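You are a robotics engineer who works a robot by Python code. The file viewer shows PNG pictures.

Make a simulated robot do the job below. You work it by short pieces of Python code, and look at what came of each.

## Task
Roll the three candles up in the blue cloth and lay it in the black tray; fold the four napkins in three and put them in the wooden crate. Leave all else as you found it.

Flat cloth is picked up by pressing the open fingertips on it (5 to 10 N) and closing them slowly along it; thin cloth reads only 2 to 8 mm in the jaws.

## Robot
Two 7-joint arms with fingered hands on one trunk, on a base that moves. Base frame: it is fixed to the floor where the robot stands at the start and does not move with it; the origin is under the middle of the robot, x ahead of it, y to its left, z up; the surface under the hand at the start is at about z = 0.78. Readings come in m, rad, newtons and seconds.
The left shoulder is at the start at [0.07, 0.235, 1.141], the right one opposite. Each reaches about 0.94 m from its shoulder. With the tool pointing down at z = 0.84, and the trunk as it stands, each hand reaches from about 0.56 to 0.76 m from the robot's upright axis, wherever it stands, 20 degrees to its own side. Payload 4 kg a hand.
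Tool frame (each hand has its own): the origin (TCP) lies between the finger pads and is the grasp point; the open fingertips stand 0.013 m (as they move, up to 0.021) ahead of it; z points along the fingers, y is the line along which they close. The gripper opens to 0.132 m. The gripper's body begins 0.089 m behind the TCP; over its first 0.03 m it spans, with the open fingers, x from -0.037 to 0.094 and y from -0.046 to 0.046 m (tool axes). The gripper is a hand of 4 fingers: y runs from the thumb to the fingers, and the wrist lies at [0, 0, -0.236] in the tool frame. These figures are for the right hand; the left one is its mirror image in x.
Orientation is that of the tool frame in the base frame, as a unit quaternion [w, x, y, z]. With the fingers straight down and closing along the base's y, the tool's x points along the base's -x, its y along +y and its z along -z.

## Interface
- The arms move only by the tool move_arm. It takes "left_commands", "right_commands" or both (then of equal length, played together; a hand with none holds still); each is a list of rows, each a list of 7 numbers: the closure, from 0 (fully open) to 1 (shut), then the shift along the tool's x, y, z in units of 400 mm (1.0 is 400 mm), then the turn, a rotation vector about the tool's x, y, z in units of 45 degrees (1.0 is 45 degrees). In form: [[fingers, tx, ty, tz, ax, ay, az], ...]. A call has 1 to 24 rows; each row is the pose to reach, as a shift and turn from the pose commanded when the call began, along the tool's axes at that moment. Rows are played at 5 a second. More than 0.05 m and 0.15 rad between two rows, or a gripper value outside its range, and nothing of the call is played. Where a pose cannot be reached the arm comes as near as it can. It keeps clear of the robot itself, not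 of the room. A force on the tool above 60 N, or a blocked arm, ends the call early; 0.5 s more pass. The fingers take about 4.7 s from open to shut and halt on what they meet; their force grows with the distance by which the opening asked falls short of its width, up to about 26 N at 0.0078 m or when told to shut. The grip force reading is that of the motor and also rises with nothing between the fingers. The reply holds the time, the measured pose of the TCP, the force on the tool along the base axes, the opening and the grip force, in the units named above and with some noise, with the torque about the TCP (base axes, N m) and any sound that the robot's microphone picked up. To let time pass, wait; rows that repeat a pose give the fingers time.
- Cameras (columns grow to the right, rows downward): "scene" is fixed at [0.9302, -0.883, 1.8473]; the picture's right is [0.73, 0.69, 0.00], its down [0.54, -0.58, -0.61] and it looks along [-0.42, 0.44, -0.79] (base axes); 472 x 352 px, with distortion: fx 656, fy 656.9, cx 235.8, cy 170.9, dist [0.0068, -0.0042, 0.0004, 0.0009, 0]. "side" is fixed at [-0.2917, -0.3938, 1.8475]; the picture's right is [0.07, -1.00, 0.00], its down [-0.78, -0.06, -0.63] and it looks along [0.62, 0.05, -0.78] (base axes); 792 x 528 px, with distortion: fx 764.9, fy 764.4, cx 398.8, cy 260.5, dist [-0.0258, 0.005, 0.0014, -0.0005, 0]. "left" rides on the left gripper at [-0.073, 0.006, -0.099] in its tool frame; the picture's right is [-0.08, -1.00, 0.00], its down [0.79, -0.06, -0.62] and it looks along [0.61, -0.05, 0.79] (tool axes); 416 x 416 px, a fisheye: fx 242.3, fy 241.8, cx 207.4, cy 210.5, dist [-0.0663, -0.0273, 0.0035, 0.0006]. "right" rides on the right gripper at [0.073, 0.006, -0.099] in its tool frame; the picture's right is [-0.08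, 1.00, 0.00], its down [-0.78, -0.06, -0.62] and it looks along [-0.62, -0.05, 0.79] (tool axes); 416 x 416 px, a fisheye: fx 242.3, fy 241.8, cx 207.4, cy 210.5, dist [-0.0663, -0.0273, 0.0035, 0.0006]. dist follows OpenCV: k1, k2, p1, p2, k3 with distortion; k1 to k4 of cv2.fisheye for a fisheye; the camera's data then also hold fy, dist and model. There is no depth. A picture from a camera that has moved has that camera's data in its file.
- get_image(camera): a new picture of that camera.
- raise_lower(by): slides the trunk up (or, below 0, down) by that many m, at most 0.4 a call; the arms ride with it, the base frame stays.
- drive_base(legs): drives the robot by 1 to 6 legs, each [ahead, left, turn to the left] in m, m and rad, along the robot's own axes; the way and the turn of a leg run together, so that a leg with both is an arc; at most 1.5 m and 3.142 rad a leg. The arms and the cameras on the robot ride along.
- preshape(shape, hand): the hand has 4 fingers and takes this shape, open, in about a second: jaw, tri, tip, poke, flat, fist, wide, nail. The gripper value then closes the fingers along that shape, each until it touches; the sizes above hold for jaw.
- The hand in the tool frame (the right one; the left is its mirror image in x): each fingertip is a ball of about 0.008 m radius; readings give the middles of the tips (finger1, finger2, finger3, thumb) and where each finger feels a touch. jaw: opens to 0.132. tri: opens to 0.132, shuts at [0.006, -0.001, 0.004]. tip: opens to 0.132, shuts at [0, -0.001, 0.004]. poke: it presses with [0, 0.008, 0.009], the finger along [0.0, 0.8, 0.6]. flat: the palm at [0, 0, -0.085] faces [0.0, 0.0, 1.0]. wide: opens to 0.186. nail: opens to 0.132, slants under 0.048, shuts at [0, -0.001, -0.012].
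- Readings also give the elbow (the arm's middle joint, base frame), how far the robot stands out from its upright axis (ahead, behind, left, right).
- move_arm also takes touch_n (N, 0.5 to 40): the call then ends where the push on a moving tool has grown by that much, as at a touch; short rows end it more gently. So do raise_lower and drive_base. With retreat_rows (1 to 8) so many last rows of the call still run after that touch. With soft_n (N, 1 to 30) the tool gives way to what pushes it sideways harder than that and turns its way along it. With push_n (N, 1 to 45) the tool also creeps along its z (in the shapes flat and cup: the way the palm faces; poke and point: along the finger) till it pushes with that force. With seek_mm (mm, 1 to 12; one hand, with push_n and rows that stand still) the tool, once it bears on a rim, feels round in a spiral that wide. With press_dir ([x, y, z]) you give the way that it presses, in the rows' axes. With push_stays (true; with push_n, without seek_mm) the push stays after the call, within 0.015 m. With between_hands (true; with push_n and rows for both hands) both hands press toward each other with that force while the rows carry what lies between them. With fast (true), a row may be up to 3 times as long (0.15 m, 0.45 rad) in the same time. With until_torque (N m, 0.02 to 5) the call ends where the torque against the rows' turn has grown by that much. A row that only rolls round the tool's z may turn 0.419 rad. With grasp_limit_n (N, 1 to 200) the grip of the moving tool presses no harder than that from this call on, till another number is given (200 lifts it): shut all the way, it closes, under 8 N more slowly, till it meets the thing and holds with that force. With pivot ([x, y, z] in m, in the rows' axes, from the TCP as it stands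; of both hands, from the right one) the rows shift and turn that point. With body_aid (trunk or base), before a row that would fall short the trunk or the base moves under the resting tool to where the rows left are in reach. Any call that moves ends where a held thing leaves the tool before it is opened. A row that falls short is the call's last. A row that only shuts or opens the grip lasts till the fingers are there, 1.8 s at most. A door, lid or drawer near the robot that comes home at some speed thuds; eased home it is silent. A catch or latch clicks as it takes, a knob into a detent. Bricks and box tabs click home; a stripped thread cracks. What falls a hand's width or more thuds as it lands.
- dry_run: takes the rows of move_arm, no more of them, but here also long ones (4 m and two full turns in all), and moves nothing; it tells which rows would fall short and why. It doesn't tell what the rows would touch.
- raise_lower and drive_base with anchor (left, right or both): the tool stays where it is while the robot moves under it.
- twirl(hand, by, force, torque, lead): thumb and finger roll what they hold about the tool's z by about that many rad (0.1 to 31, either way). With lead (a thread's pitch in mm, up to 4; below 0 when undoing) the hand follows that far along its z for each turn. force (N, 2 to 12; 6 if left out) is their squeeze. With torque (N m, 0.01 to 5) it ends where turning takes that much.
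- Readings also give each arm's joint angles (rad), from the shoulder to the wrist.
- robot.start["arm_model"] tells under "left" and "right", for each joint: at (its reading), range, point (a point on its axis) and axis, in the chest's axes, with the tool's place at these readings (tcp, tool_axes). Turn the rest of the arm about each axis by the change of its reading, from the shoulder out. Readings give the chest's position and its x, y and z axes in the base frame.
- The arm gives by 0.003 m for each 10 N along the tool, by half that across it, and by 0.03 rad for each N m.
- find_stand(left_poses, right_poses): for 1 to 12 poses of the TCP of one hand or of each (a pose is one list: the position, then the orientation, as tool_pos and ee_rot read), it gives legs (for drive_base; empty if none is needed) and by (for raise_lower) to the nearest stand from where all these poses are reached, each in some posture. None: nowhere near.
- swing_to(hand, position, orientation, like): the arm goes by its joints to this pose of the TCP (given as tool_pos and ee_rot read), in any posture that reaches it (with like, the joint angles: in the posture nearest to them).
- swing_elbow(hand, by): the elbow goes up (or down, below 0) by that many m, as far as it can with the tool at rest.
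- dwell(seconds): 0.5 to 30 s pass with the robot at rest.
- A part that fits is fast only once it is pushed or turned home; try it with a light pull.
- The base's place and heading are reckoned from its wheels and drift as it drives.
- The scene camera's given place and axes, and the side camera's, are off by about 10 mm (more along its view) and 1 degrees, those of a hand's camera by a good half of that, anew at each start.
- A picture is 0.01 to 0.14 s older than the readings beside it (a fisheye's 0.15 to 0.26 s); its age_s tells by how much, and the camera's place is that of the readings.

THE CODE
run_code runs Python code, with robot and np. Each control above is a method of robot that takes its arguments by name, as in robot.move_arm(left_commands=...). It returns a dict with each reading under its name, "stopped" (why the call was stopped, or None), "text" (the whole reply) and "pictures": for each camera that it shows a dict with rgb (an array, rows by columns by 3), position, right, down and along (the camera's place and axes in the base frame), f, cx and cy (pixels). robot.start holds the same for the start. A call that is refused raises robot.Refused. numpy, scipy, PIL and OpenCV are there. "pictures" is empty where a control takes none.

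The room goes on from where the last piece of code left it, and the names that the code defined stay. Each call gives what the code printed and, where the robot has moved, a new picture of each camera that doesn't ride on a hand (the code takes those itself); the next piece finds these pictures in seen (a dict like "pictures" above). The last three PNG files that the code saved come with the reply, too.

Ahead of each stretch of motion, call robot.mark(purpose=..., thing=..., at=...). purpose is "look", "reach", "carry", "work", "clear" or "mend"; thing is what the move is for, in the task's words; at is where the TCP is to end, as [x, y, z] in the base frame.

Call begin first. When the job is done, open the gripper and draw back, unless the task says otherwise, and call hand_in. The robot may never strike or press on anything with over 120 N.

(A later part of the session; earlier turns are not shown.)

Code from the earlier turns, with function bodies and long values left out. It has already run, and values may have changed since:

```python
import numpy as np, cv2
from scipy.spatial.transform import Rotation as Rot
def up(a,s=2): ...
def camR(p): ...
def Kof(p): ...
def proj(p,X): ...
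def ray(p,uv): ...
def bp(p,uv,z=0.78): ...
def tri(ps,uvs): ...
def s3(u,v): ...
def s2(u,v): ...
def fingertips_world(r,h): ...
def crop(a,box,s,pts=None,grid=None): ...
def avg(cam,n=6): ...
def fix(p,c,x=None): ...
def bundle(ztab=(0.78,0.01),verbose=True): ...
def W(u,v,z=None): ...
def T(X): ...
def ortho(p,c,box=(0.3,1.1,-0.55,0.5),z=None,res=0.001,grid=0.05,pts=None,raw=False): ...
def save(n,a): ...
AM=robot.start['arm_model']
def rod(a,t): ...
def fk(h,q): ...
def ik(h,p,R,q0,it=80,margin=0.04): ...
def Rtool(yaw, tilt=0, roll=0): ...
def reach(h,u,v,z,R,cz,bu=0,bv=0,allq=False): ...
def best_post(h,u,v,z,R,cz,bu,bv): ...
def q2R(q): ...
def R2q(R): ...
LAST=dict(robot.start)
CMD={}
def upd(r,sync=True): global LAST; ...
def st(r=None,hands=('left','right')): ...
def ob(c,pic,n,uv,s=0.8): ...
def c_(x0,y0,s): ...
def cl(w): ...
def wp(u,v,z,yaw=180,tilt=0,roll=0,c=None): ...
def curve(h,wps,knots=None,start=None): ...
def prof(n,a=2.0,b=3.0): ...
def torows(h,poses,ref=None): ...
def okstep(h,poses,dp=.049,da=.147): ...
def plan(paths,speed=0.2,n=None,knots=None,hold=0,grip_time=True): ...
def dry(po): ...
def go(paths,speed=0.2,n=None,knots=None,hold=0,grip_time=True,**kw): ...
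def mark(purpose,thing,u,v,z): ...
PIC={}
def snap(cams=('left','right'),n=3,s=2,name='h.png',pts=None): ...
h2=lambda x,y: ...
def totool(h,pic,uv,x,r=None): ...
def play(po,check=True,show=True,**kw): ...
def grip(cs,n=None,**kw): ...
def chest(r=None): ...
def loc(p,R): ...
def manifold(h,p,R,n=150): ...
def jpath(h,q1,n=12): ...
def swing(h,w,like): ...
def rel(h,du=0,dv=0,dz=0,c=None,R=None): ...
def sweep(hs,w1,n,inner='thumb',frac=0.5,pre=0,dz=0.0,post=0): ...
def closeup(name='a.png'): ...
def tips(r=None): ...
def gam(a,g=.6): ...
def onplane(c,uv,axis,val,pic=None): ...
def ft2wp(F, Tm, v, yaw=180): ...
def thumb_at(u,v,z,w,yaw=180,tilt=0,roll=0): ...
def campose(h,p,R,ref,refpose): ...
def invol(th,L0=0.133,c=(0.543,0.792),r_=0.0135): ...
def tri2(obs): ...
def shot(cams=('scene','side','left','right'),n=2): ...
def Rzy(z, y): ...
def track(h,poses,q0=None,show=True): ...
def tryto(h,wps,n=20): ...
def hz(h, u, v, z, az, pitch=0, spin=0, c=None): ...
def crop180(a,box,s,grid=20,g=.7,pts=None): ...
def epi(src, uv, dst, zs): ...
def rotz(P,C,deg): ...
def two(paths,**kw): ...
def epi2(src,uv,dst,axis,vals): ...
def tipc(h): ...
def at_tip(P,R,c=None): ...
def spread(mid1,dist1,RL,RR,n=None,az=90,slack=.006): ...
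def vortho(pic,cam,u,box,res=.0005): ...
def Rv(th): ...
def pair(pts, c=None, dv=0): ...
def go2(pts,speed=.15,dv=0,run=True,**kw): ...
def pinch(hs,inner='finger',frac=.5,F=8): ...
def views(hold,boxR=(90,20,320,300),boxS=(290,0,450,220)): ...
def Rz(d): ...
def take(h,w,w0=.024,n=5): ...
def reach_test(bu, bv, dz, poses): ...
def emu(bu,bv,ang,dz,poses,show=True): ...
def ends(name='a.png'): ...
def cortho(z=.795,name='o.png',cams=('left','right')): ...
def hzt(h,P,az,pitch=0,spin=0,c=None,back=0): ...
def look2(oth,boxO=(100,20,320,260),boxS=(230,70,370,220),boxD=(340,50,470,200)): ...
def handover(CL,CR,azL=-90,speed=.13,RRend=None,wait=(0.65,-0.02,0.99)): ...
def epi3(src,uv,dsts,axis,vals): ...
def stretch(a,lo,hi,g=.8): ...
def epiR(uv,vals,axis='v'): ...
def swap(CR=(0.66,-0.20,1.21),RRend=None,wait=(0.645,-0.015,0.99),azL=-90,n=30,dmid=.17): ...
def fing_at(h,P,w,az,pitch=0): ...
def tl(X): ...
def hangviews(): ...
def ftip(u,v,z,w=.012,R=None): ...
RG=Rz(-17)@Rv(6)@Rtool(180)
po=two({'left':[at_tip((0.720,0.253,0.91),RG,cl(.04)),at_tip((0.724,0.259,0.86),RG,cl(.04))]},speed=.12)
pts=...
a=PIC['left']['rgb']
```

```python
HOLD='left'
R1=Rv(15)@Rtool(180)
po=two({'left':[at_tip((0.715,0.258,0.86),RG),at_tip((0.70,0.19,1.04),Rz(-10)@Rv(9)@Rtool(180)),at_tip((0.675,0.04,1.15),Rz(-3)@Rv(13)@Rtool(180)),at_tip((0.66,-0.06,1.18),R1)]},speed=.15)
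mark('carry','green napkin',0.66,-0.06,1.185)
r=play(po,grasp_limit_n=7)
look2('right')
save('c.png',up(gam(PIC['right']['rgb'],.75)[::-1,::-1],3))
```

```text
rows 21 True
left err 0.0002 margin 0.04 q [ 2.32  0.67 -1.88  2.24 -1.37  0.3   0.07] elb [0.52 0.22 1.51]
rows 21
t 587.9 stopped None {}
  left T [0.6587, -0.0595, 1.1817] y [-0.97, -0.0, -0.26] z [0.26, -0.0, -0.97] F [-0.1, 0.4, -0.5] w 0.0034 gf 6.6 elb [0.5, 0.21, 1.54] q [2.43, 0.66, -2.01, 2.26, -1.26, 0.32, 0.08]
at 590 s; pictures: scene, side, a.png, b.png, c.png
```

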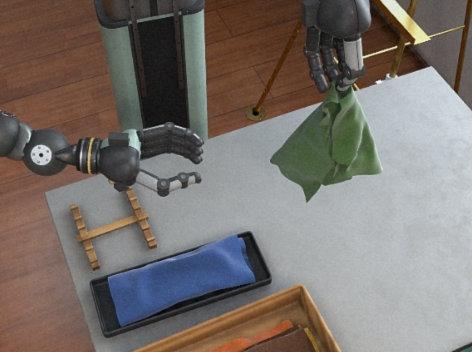

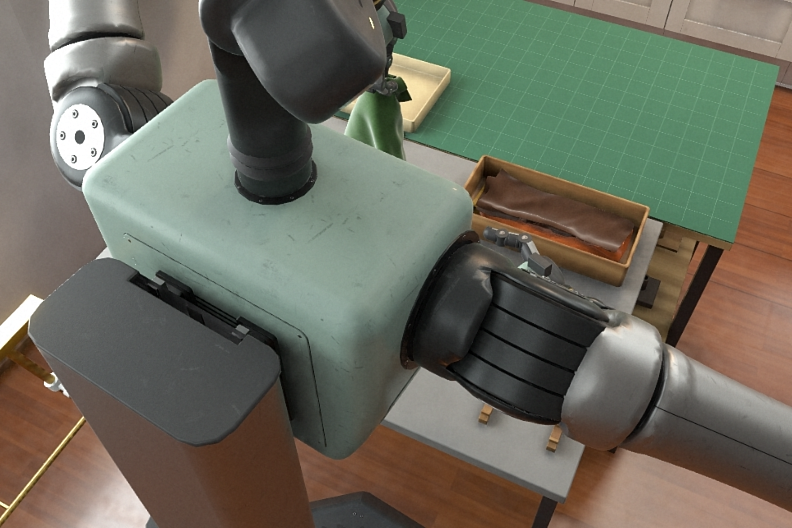

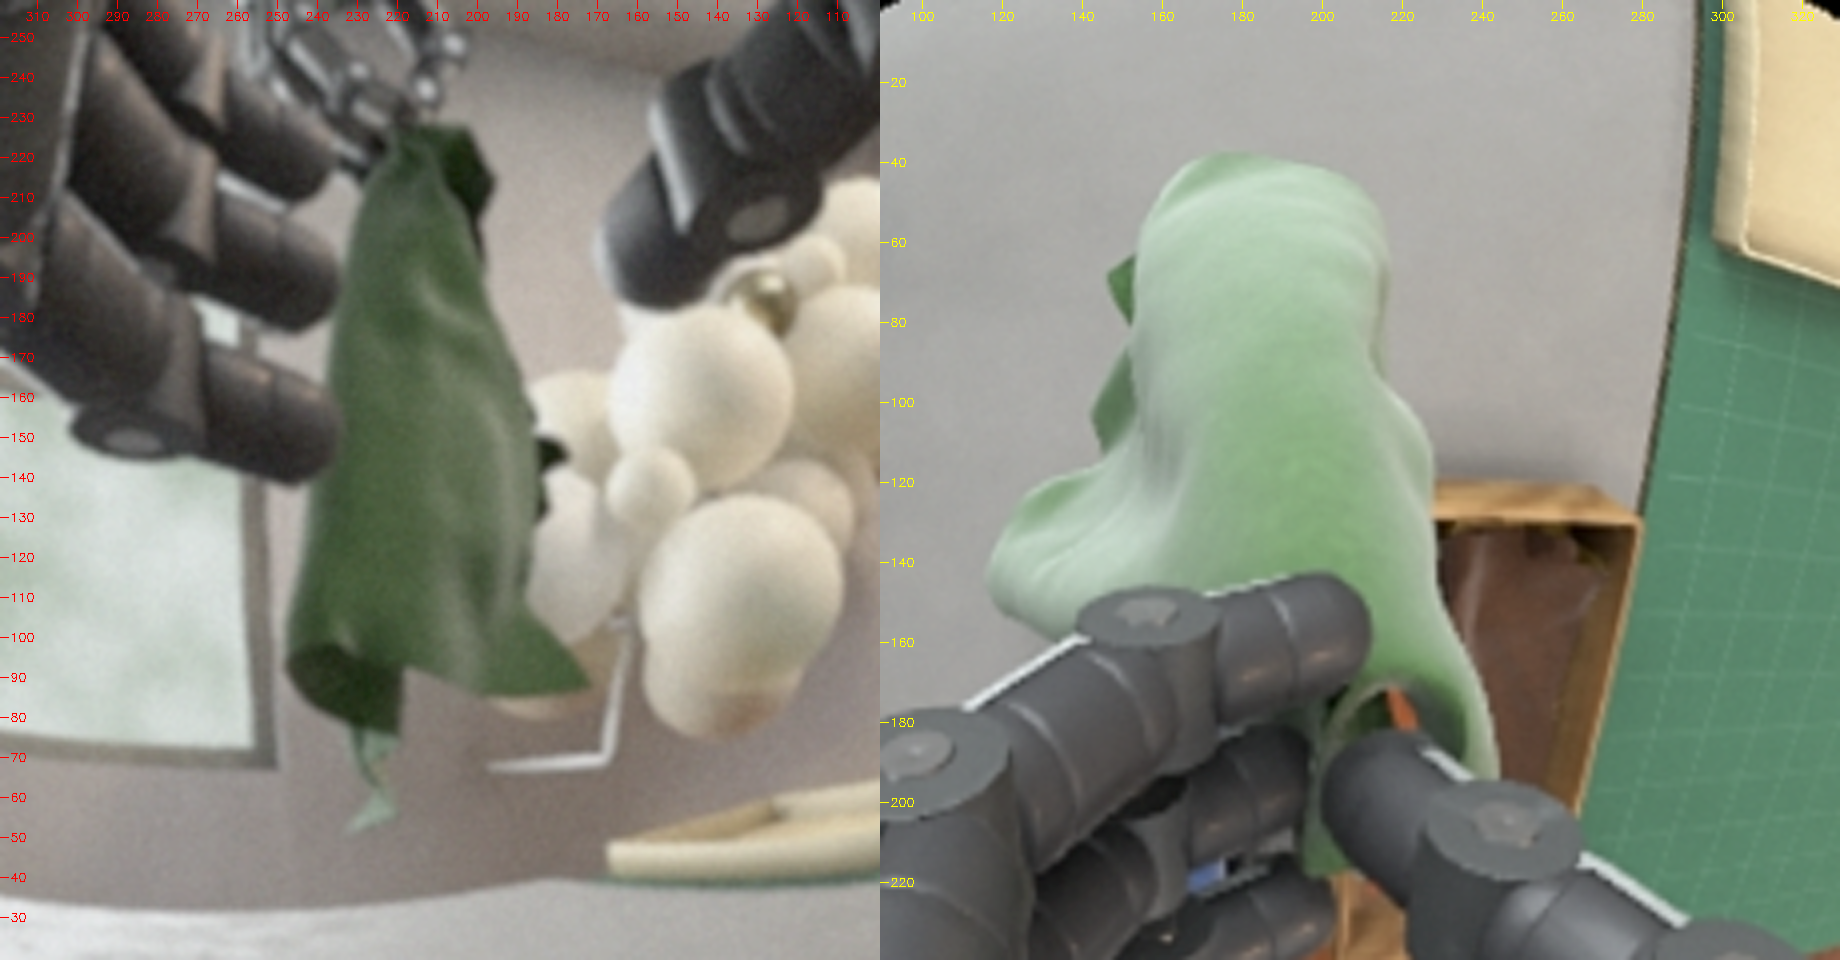

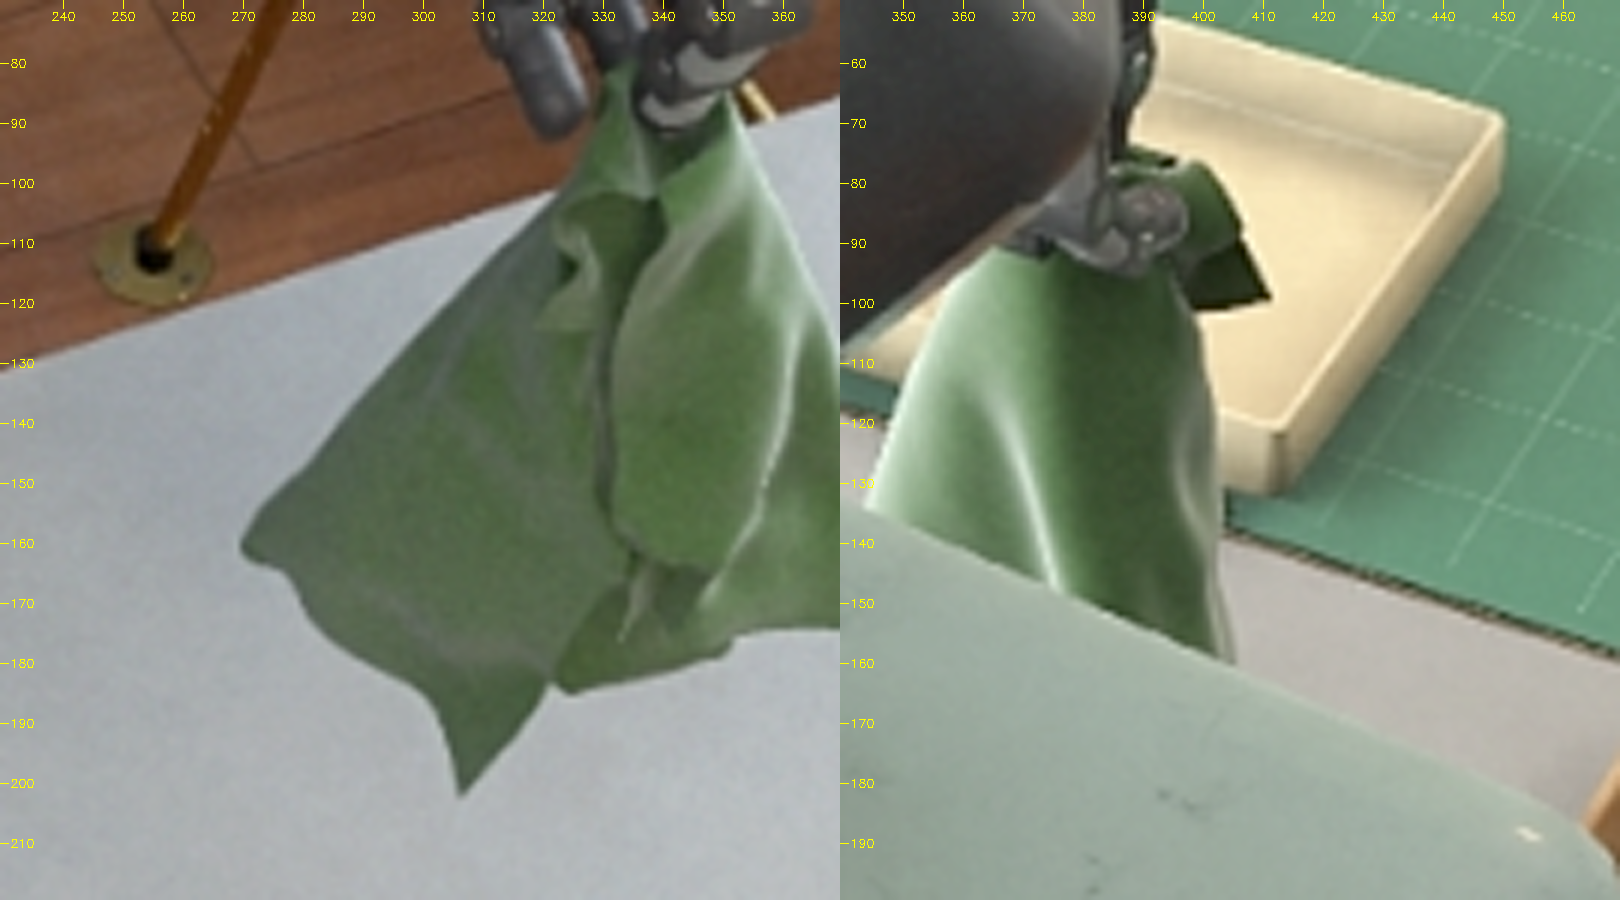

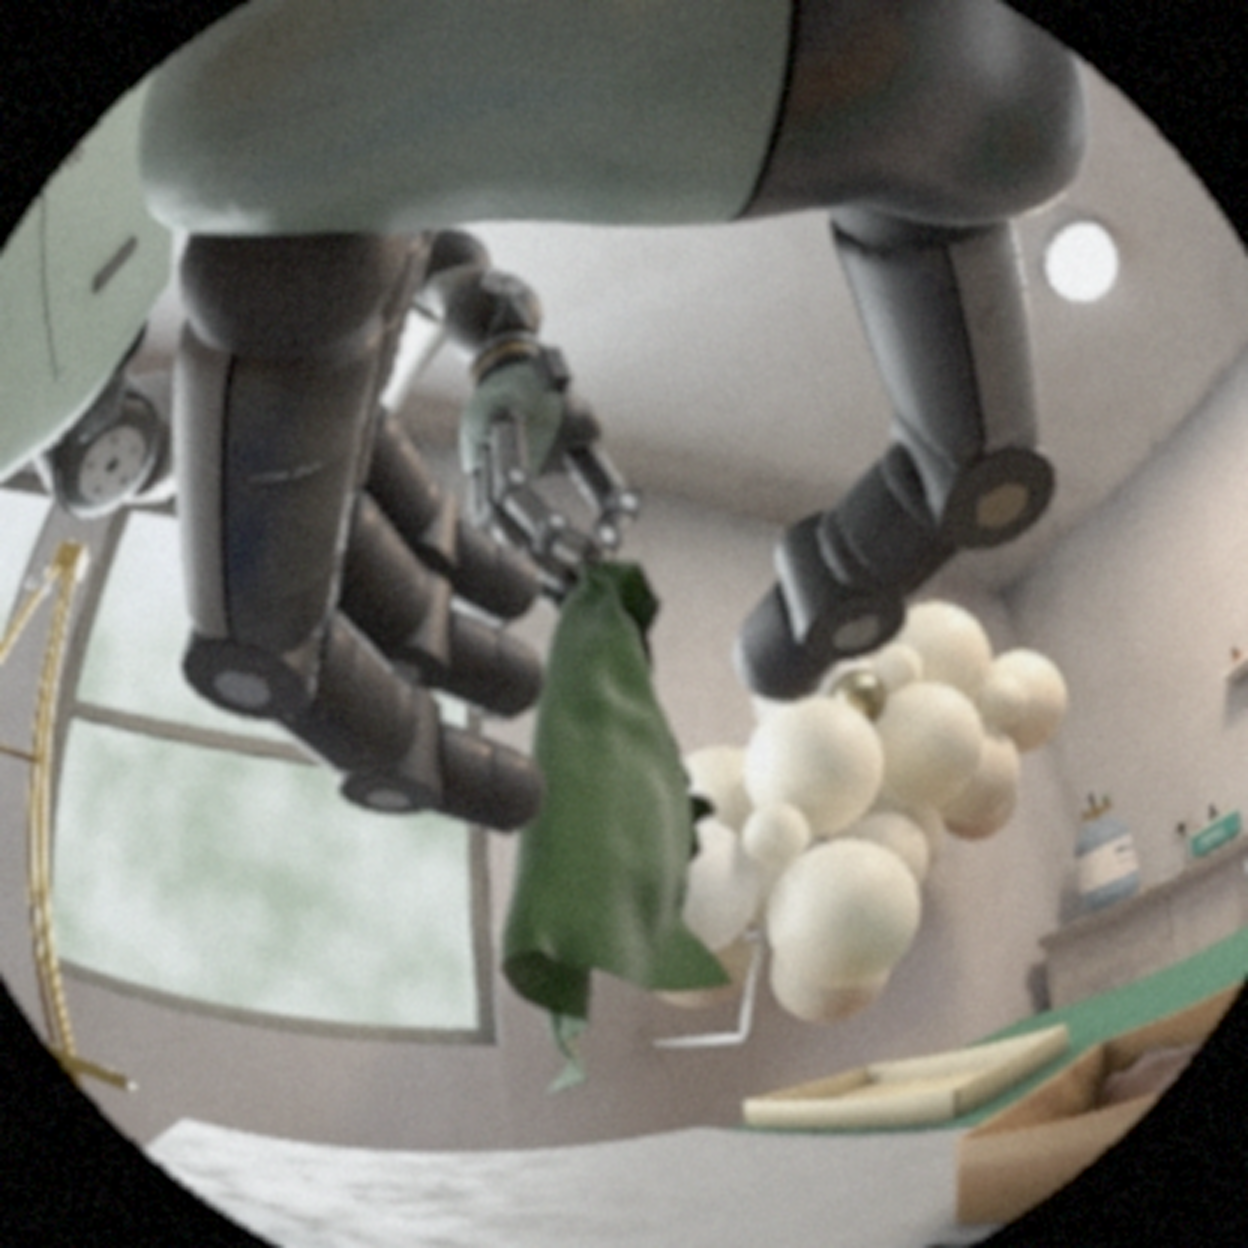

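```python
shot(n=8); G3=dict(PIC)
print('B',tri2([(PIC['right'],'right',(171.5,87.5)),(PIC['scene'],'scene',(306-1,202.5+5))]))
print('A',tri2([(PIC['side'],'side',(411.5,99)),(PIC['scene'],'scene',(318.5,124.5))]))
epiR((171.5,87.5),(-0.13,-0.11,-0.09,-0.07))
print('low'); epiR((232,51),(-0.08,-0.05,-0.02,0.01))
print('dark'); epiR((176,147),(-0.08,-0.05,-0.02,0.01))
save('a.png',stretch(crop(PIC['scene']['rgb'],(260,70,395,215),9,grid=10),20,190))
save('b.png',np.hstack([crop180(PIC['right']['rgb'],(160,40,260,240),7,g=.6,grid=10),gam(crop(PIC['left']['rgb'],(160,130,280,330),7,grid=10),.8)]))
```

```text
B (array([ 0.6952, -0.1064,  0.9458]), [0.0012, 0.0012])
A (array([ 0.6822, -0.0985,  1.1396]), [0.0013, 0.0013])
   [0.681, -0.13, 0.944] d 0.247 scene [289.0, 202.0] side [427.0, 200.0] left [177.0, 145.0]
   [0.694, -0.11, 0.945] d 0.243 scene [304.0, 204.0] side [420.0, 190.0] left [186.0, 133.0]
   [0.707, -0.09, 0.946] d 0.241 scene [318.0, 206.0] side [412.0, 181.0] left [196.0, 120.0]
   [0.72, -0.07, 0.946] d 0.242 scene [333.0, 208.0] side [405.0, 172.0] left [206.0, 108.0]
low
   [0.624, -0.08, 0.903] d 0.280 scene [299.0, 181.0] side [385.0, 229.0] left [139.0, 110.0]
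   [0.634, -0.05, 0.899] d 0.282 scene [316.0, 181.0] side [372.0, 221.0] left [146.0, 91.0]
   [0.644, -0.02, 0.895] d 0.288 scene [333.0, 181.0] side [359.0, 212.0] left [153.0, 74.0]
   [0.654, 0.01, 0.892] d 0.297 scene [350.0, 182.0] side [347.0, 204.0] left [160.0, 56.0]
dark
   [0.719, -0.08, 1.036] d 0.157 scene [334.0, 177.0] side [411.0, 134.0] left [223.0, 135.0]
   [0.739, -0.05, 1.046] d 0.156 scene [359.0, 177.0] side [400.0, 116.0] left [246.0, 115.0]
   [0.76, -0.02, 1.057] d 0.163 scene [384.0, 176.0] side [389.0, 99.0] left [271.0, 94.0]
   [0.78, 0.01, 1.068] d 0.179 scene [411.0, 176.0] side [378.0, 81.0] left [296.0, 74.0]
at 590 s; pictures: a.png, b.png
```

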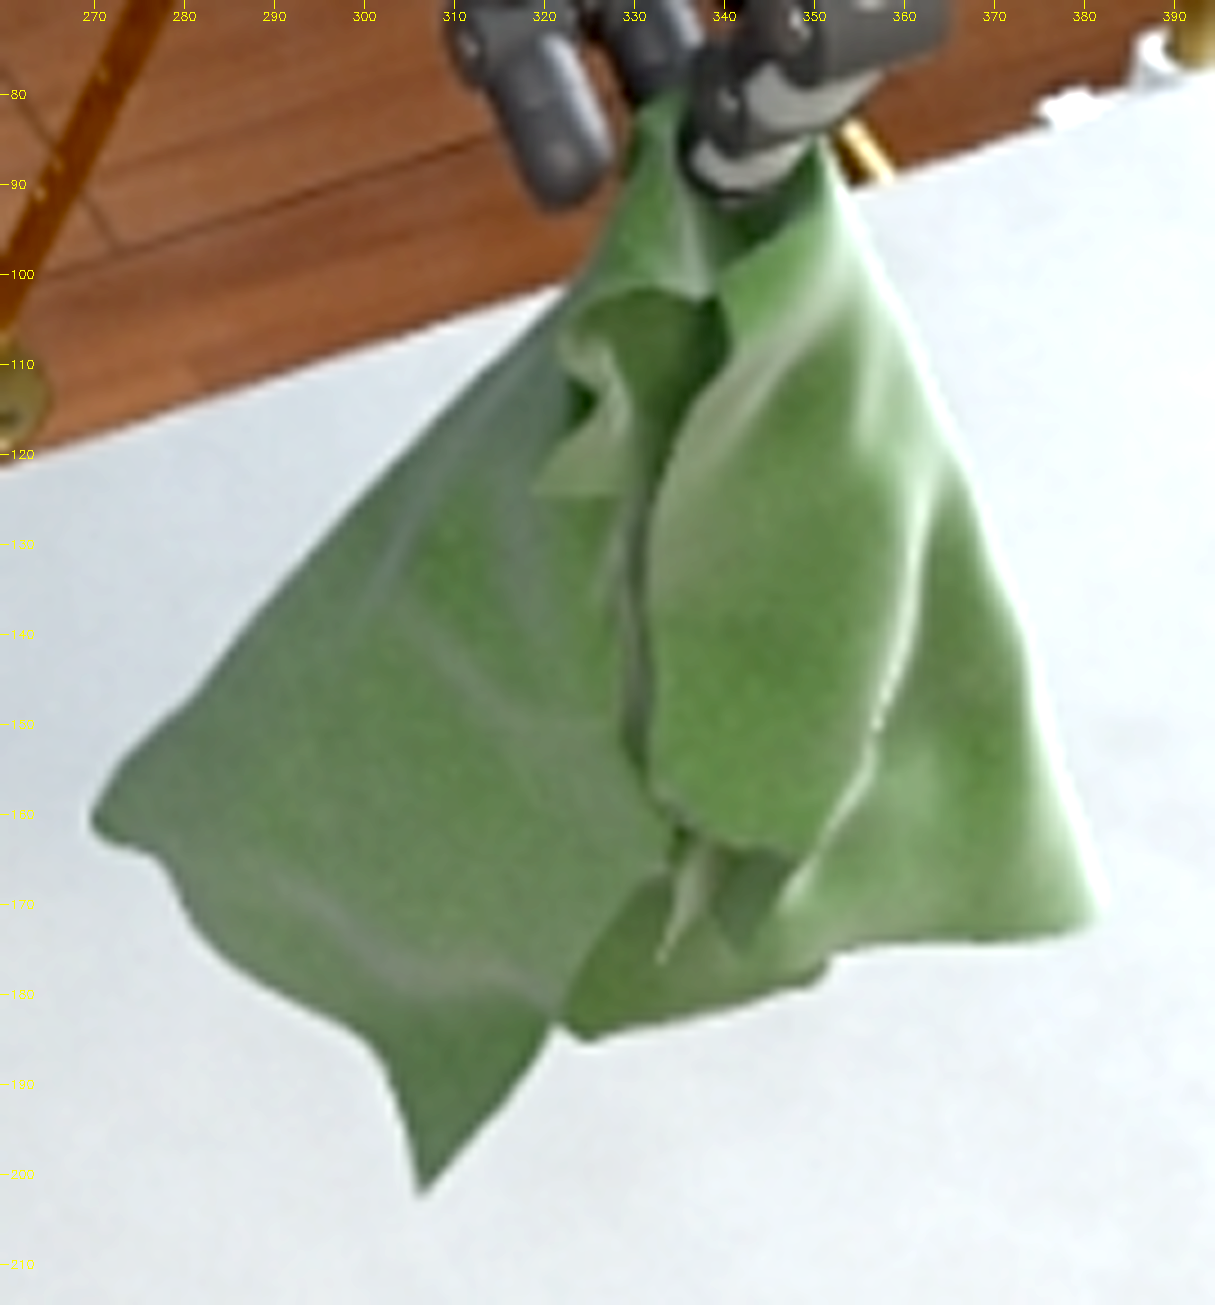

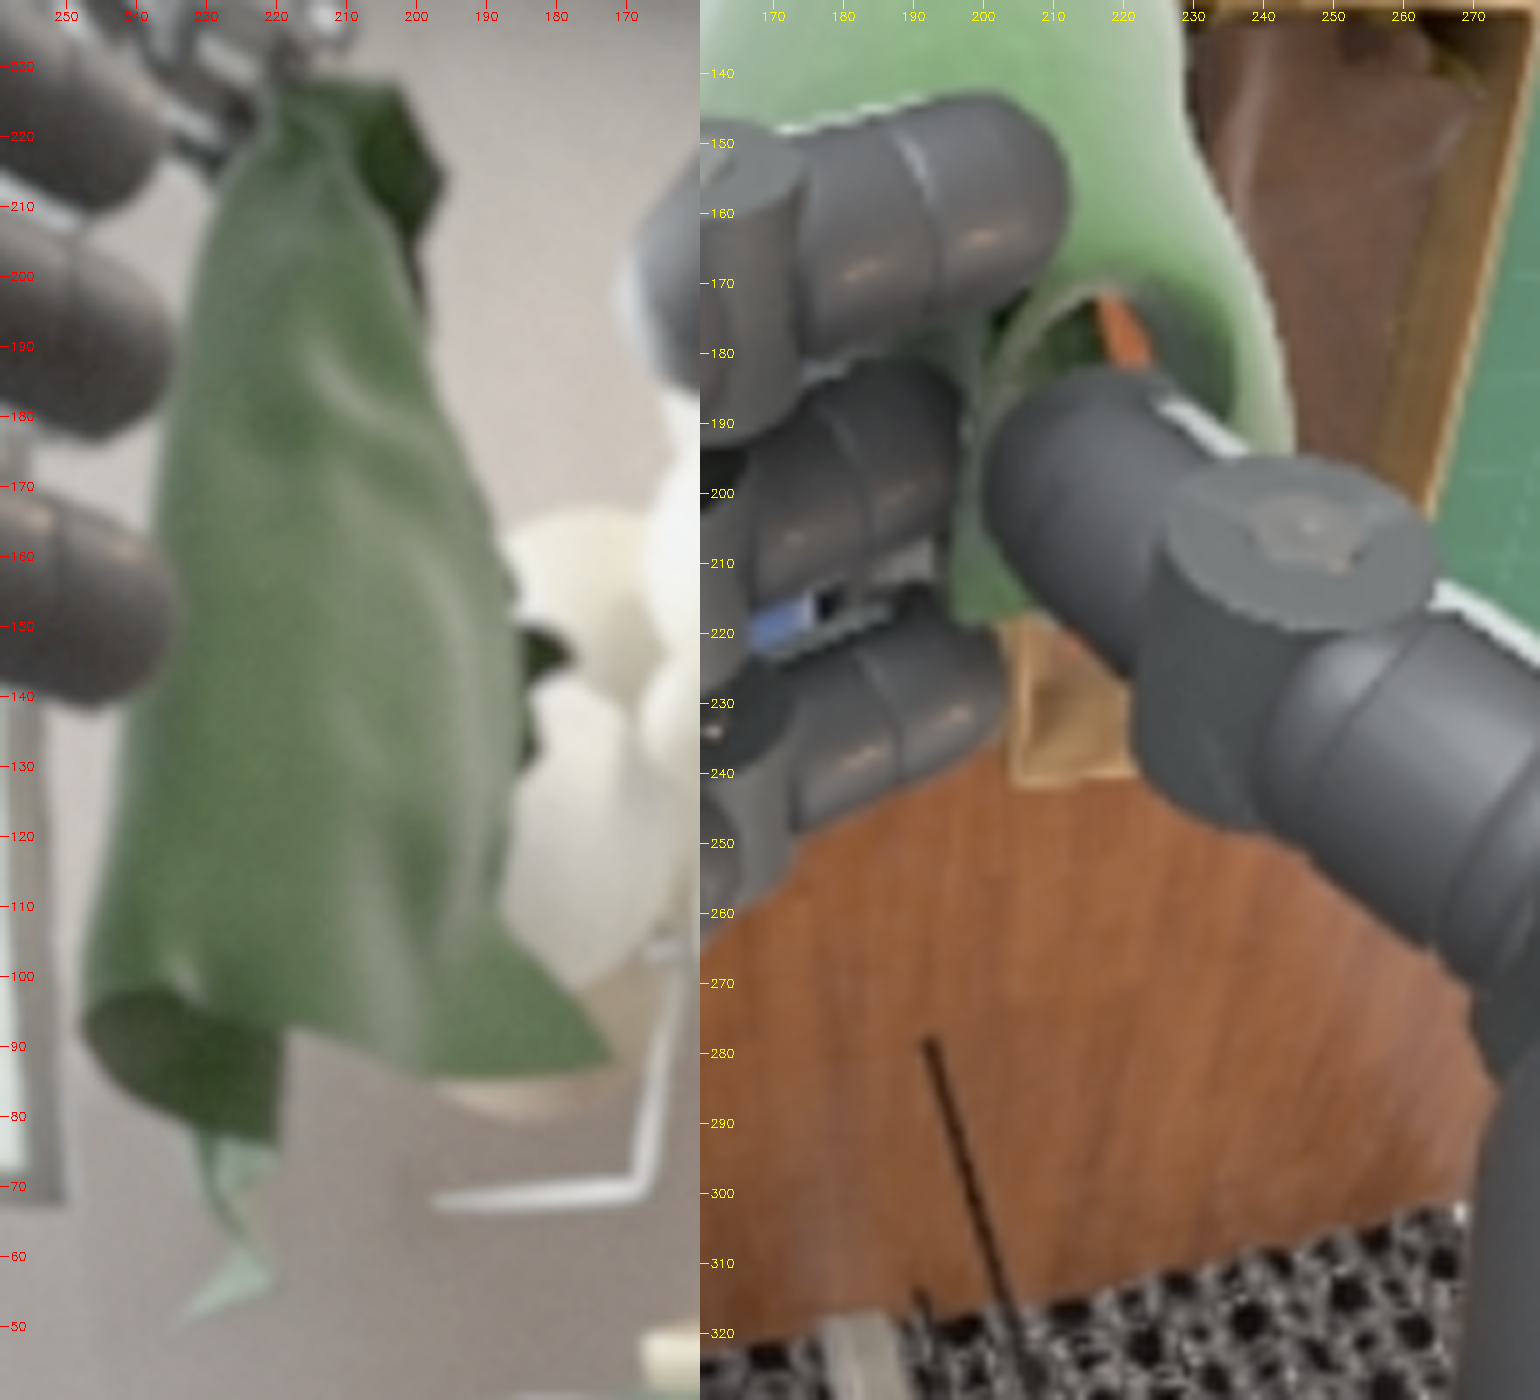

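```python
for n_,a,b in (('H1',(188,107),(321,183)),('H2',(198,85.5),(301,186)),('H3',(218,93),(280,171)),('lobe',(247,92),(270,161)),('H1b',(187,120),(328,169))):
    print(n_,tri2([(PIC['right'],'right',a),(PIC['scene'],'scene',(b[0]-1,b[1]+5))]))
for a in ((188,107),(198,85.5),(185,86),(208,89),(218,93)):
    print(a); epiR(a,(-0.15,-0.13,-0.11,-0.09))
```

```text
H1 (array([ 0.6895, -0.0796,  0.9777]), [0.0022, 0.0022])
H2 (array([ 0.6626, -0.0992,  0.9469]), [0.0009, 0.0009])
H3 (array([ 0.6275, -0.1222,  0.9563]), [0.0016, 0.0016])
lobe (array([ 0.5968, -0.1266,  0.9536]), [0.0011, 0.0011])
H1b (array([ 0.6916, -0.0713,  1.002 ]), [0.0094, 0.0094])
(188, 107)
   [0.651, -0.15, 0.966] d 0.232 scene [271.0, 184.0] side [431.0, 206.0] left [159.0, 164.0]
   [0.662, -0.13, 0.969] d 0.222 scene [285.0, 184.0] side [423.0, 196.0] left [167.0, 152.0]
   [0.674, -0.11, 0.972] d 0.214 scene [300.0, 185.0] side [415.0, 186.0] left [176.0, 140.0]
   [0.686, -0.09, 0.975] d 0.209 scene [314.0, 185.0] side [407.0, 177.0] left [185.0, 127.0]
(198, 85.5)
   [0.637, -0.15, 0.944] d 0.253 scene [267.0, 186.0] side [427.0, 221.0] left [149.0, 158.0]
   [0.648, -0.13, 0.945] d 0.245 scene [281.0, 186.0] side [419.0, 212.0] left [156.0, 146.0]
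   [0.658, -0.11, 0.946] d 0.239 scene [294.0, 187.0] side [410.0, 204.0] left [162.0, 134.0]
   [0.668, -0.09, 0.947] d 0.235 scene [307.0, 187.0] side [402.0, 196.0] left [170.0, 121.0]
(185, 86)
   [0.652, -0.15, 0.944] d 0.253 scene [271.0, 192.0] side [431.0, 215.0] left [158.0, 158.0]
   [0.663, -0.13, 0.944] d 0.246 scene [285.0, 194.0] side [423.0, 206.0] left [166.0, 146.0]
   [0.675, -0.11, 0.945] d 0.241 scene [298.0, 195.0] side [415.0, 198.0] left [174.0, 133.0]
   [0.687, -0.09, 0.946] d 0.238 scene [312.0, 196.0] side [407.0, 189.0] left [182.0, 121.0]
(208, 89)
   [0.627, -0.15, 0.949] d 0.250 scene [265.0, 179.0] side [424.0, 223.0] left [143.0, 160.0]
   [0.636, -0.13, 0.95] d 0.242 scene [278.0, 180.0] side [416.0, 215.0] left [148.0, 148.0]
   [0.646, -0.11, 0.951] d 0.235 scene [291.0, 180.0] side [407.0, 207.0] left [154.0, 136.0]
   [0.655, -0.09, 0.952] d 0.230 scene [304.0, 180.0] side [399.0, 198.0] left [161.0, 123.0]
(218, 93)
   [0.617, -0.15, 0.953] d 0.248 scene [262.0, 174.0] side [422.0, 226.0] left [136.0, 162.0]
   [0.626, -0.13, 0.955] d 0.238 scene [275.0, 173.0] side [413.0, 217.0] left [141.0, 150.0]
   [0.634, -0.11, 0.956] d 0.231 scene [288.0, 173.0] side [404.0, 209.0] left [147.0, 138.0]
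   [0.643, -0.09, 0.958] d 0.225 scene [301.0, 172.0] side [395.0, 201.0] left [152.0, 125.0]
at 590 s; pictures: none, as the robot has not moved
```

```python
R0=CMD['left'][1]
def rl(ang): return Rv(10)@Rz(ang)@Rv(-10)@R0
PL=[at_tip((0.672,-0.055,1.19),rl(-43)),at_tip((0.685,-0.05,1.20),rl(-85))]
PR=[hzt('right',(0.638,-0.085,0.978),72,3,8,cl(.036),back=.135),hzt('right',(0.643,-0.08,0.972),78,0,15,cl(.036),back=.10)]
po=two({'left':PL,'right':PR},n=16)
```

```text
rows 16 True
left err 0.0002 margin 0.21 q [ 2.49  0.69 -2.12  2.11 -1.18  0.46 -1.58] elb [0.48 0.23 1.54]
right err 0.0001 margin 0.41 q [ 0.75  0.82 -1.56  1.78  0.08  0.54 -0.51] elb [ 0.38 -0.67  1.13]
at 590 s; pictures: scene, side
```

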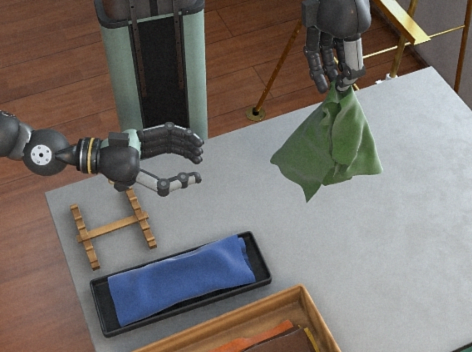

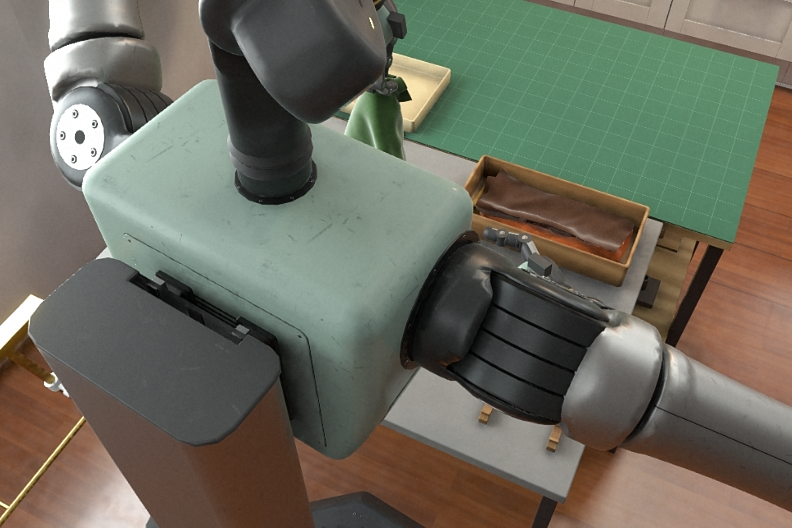

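```python
mark('reach','green napkin corner',0.622,-0.178,0.972)
r=play(po,grasp_limit_n=7)
look2('right')
```

```text
rows 16
t 593.7 stopped None {}
  left T [0.6849, -0.0491, 1.2019] y [-0.07, 0.99, -0.1] z [0.18, -0.09, -0.98] F [-0.2, 0.5, -0.3] w 0.0034 gf 6.8 elb [0.48, 0.23, 1.54] q [2.5, 0.7, -2.13, 2.12, -1.18, 0.46, -1.58]
  right T [0.6193, -0.1842, 0.9711] y [-0.94, 0.2, 0.26] z [0.21, 0.98, -0.01] F [-1.1, -0.0, 1.3] w 0.0335 gf 0.0 elb [0.37, -0.67, 1.13] q [0.74, 0.83, -1.55, 1.8, 0.06, 0.52, -0.52]
at 595 s; pictures: scene, side, a.png, b.png
```

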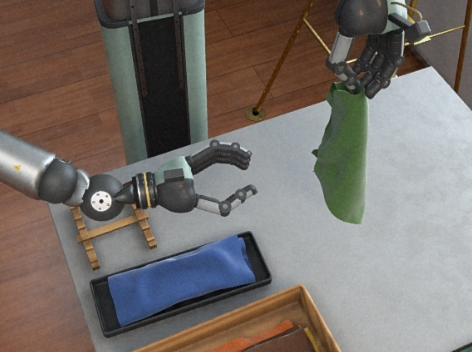

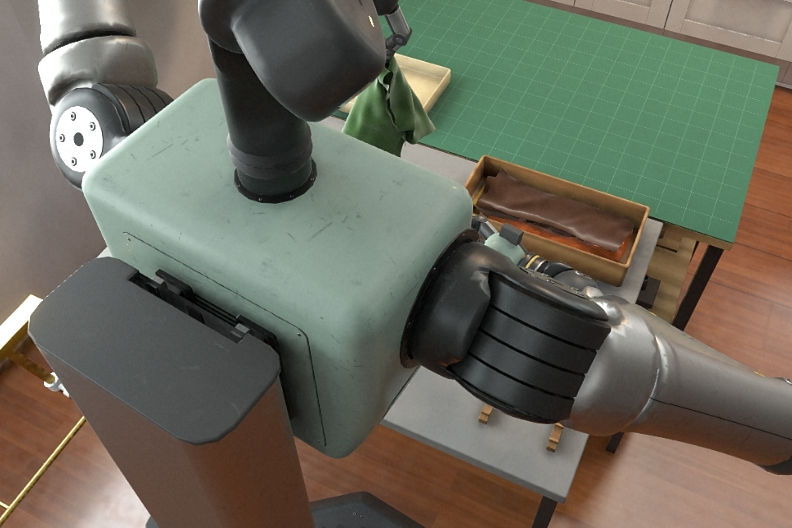

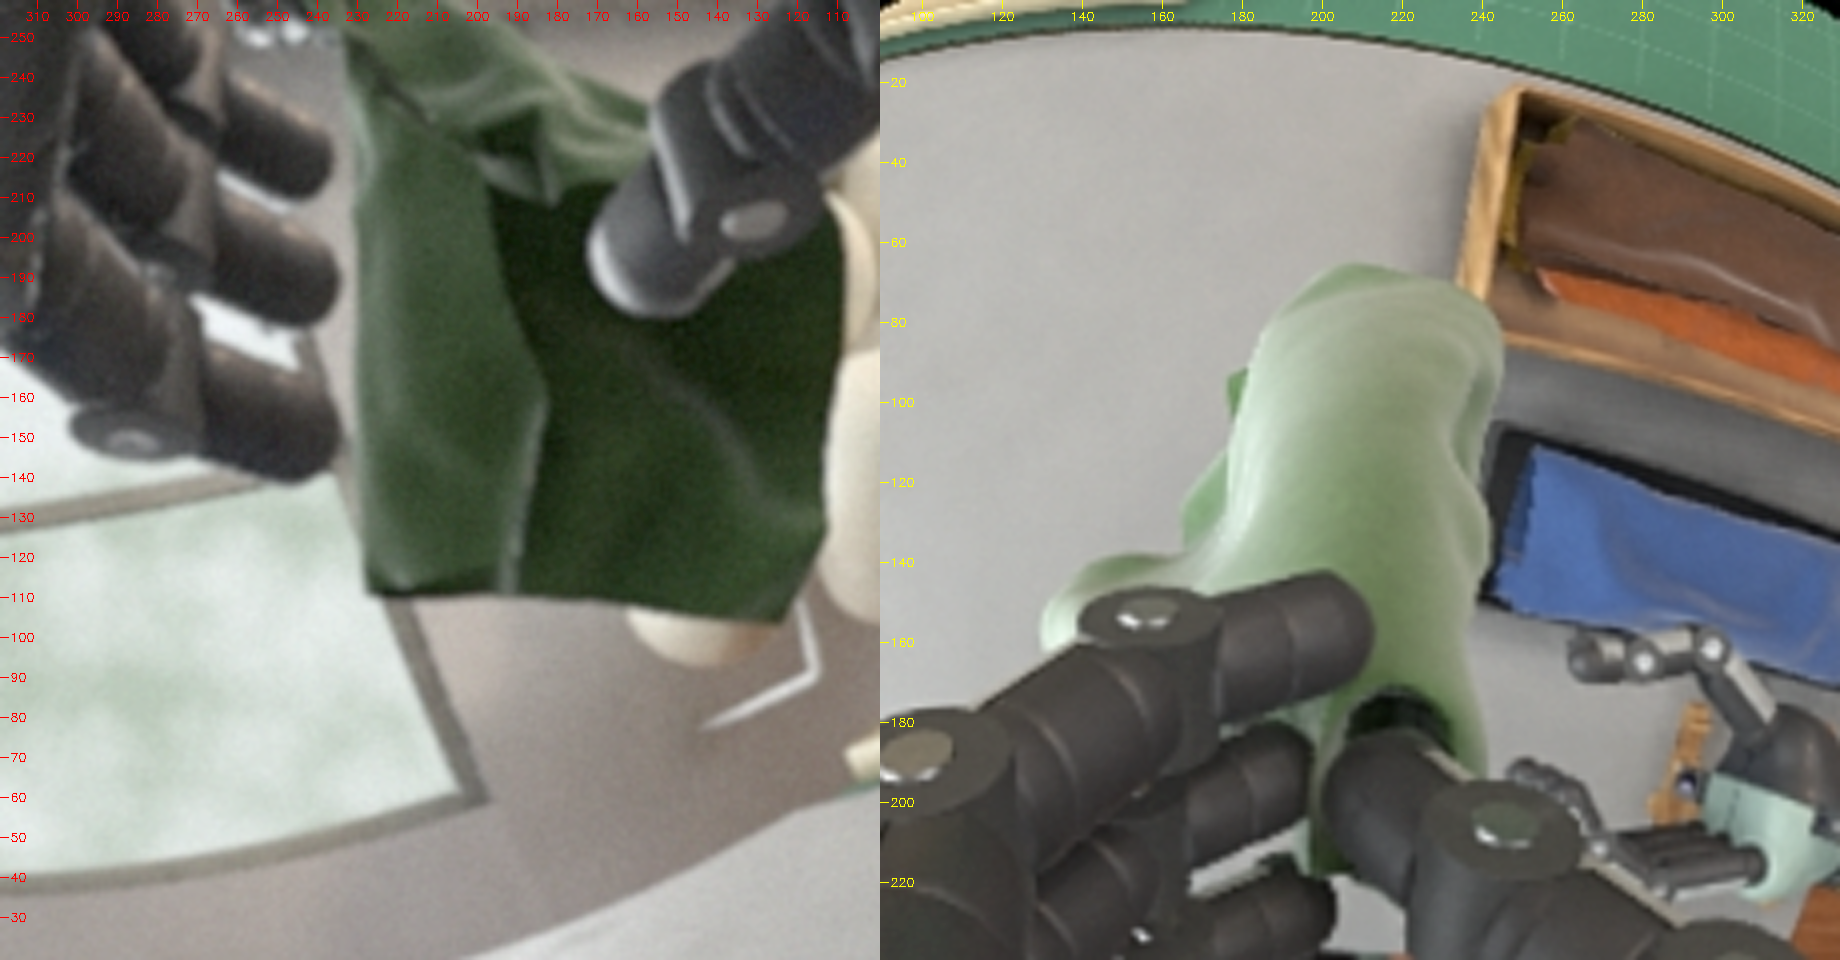

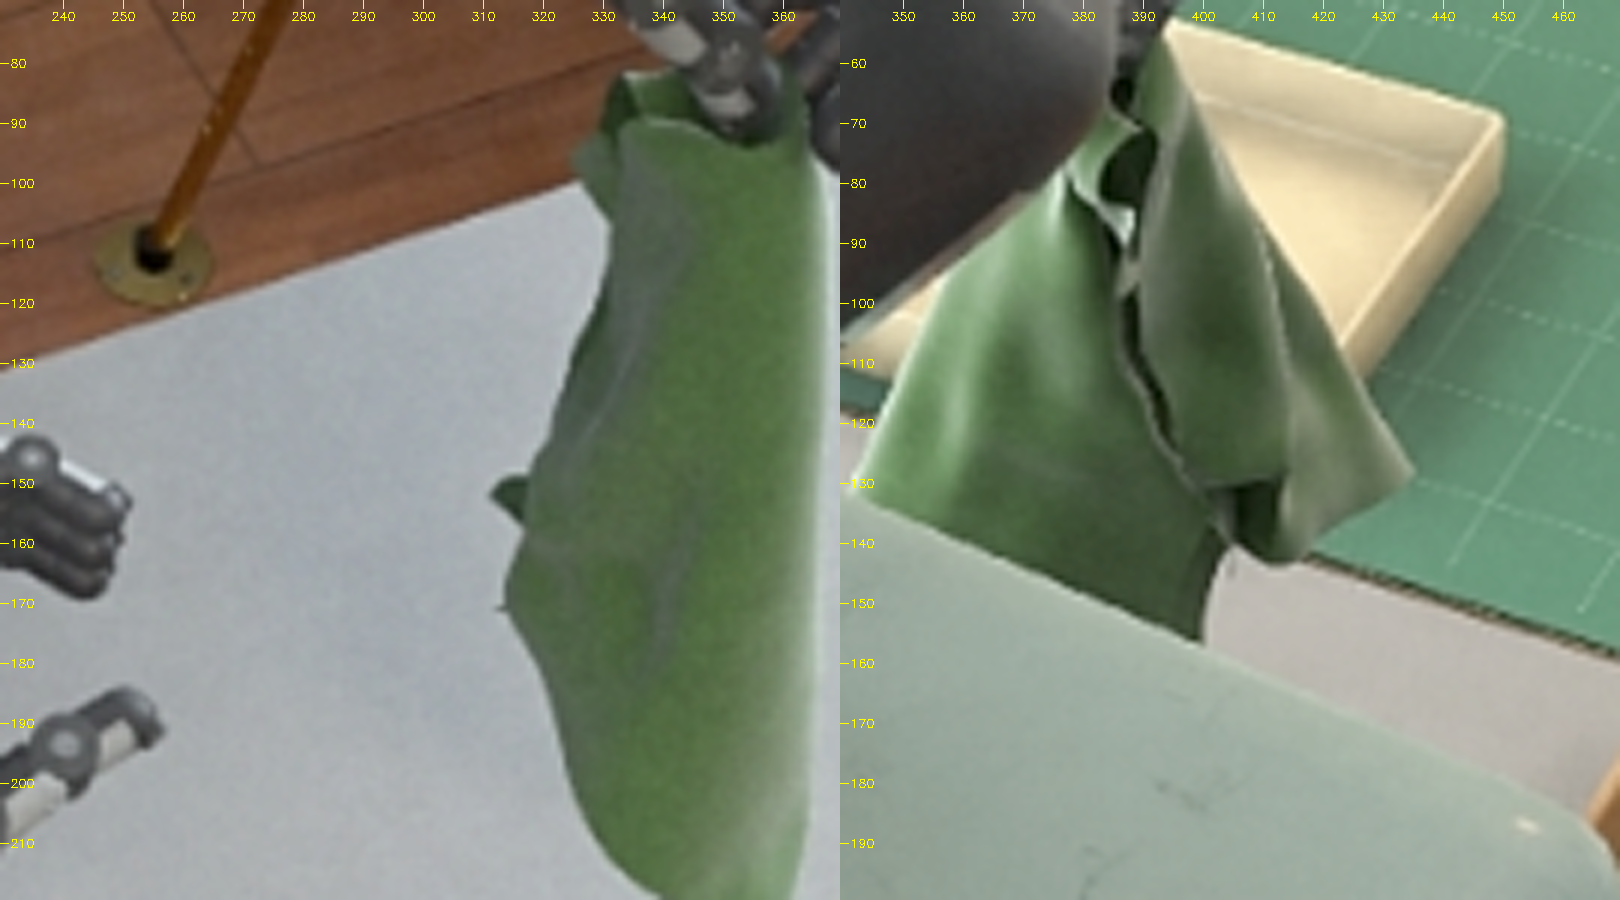

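```python
shot(n=10); G4=dict(PIC)
for a in ((193,111),(184,160),(227,111),(123,104),(141,77)):
    print(a); epiR(a,(-0.11,-0.09,-0.07,-0.05,-0.03,0.0))
save('a.png',np.hstack([stretch(crop(PIC['scene']['rgb'],(295,70,385,230),8,grid=10),20,190),stretch(crop180(PIC['right']['rgb'],(130,95,245,255),8,g=1,grid=10),5,140)]))
```

```text
(193, 111)
   [0.632, -0.11, 0.941] d 0.271 scene [287.0, 177.0] side [403.0, 216.0] left [220.0, 162.0]
   [0.639, -0.09, 0.945] d 0.262 scene [300.0, 175.0] side [394.0, 208.0] left [209.0, 157.0]
   [0.647, -0.07, 0.949] d 0.255 scene [312.0, 173.0] side [385.0, 199.0] left [198.0, 152.0]
   [0.654, -0.05, 0.953] d 0.249 scene [325.0, 171.0] side [377.0, 191.0] left [186.0, 147.0]
   [0.661, -0.03, 0.958] d 0.244 scene [338.0, 169.0] side [368.0, 182.0] left [174.0, 142.0]
   [0.672, 0.0, 0.964] d 0.242 scene [357.0, 166.0] side [355.0, 170.0] left [154.0, 134.0]
(184, 160)
   [0.657, -0.11, 0.98] d 0.230 scene [295.0, 174.0] side [410.0, 190.0] left [228.0, 154.0]
   [0.667, -0.09, 0.989] d 0.216 scene [310.0, 172.0] side [402.0, 178.0] left [216.0, 147.0]
   [0.677, -0.07, 0.998] d 0.204 scene [324.0, 169.0] side [394.0, 166.0] left [204.0, 140.0]
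   [0.687, -0.05, 1.006] d 0.194 scene [339.0, 167.0] side [385.0, 155.0] left [191.0, 133.0]
   [0.697, -0.03, 1.015] d 0.186 scene [353.0, 164.0] side [377.0, 143.0] left [176.0, 125.0]
   [0.712, 0.0, 1.028] d 0.181 scene [376.0, 161.0] side [365.0, 126.0] left [153.0, 112.0]
(227, 111)
   [0.607, -0.11, 0.948] d 0.270 scene [281.0, 164.0] side [397.0, 224.0] left [218.0, 177.0]
   [0.612, -0.09, 0.953] d 0.260 scene [293.0, 160.0] side [387.0, 216.0] left [207.0, 175.0]
   [0.616, -0.07, 0.958] d 0.252 scene [305.0, 157.0] side [377.0, 208.0] left [196.0, 172.0]
   [0.62, -0.05, 0.964] d 0.245 scene [316.0, 153.0] side [367.0, 200.0] left [183.0, 169.0]
   [0.624, -0.03, 0.969] d 0.240 scene [328.0, 150.0] side [357.0, 192.0] left [171.0, 167.0]
   [0.631, 0.0, 0.976] d 0.235 scene [346.0, 144.0] side [342.0, 180.0] left [151.0, 163.0]
(123, 104)
   [0.687, -0.11, 0.912] d 0.294 scene [300.0, 211.0] side [418.0, 206.0] left [223.0, 127.0]
   [0.7, -0.09, 0.913] d 0.290 scene [314.0, 213.0] side [410.0, 197.0] left [213.0, 118.0]
   [0.714, -0.07, 0.914] d 0.288 scene [328.0, 215.0] side [403.0, 188.0] left [202.0, 109.0]
   [0.727, -0.05, 0.915] d 0.288 scene [343.0, 217.0] side [397.0, 179.0] left [191.0, 100.0]
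   [0.741, -0.03, 0.916] d 0.290 scene [357.0, 219.0] side [390.0, 170.0] left [180.0, 91.0]
   [0.761, 0.0, 0.918] d 0.296 scene [379.0, 222.0] side [380.0, 157.0] left [164.0, 78.0]
(141, 77)
   [0.661, -0.11, 0.897] d 0.309 scene [292.0, 204.0] side [411.0, 223.0] left [219.0, 140.0]
   [0.671, -0.09, 0.897] d 0.306 scene [305.0, 205.0] side [403.0, 215.0] left [209.0, 133.0]
   [0.682, -0.07, 0.896] d 0.305 scene [318.0, 206.0] side [395.0, 207.0] left [198.0, 126.0]
   [0.692, -0.05, 0.895] d 0.305 scene [331.0, 208.0] side [387.0, 200.0] left [188.0, 119.0]
   [0.702, -0.03, 0.895] d 0.306 scene [344.0, 209.0] side [380.0, 193.0] left [177.0, 112.0]
   [0.718, 0.0, 0.894] d 0.312 scene [364.0, 210.0] side [369.0, 182.0] left [161.0, 102.0]
at 595 s; pictures: a.png
```

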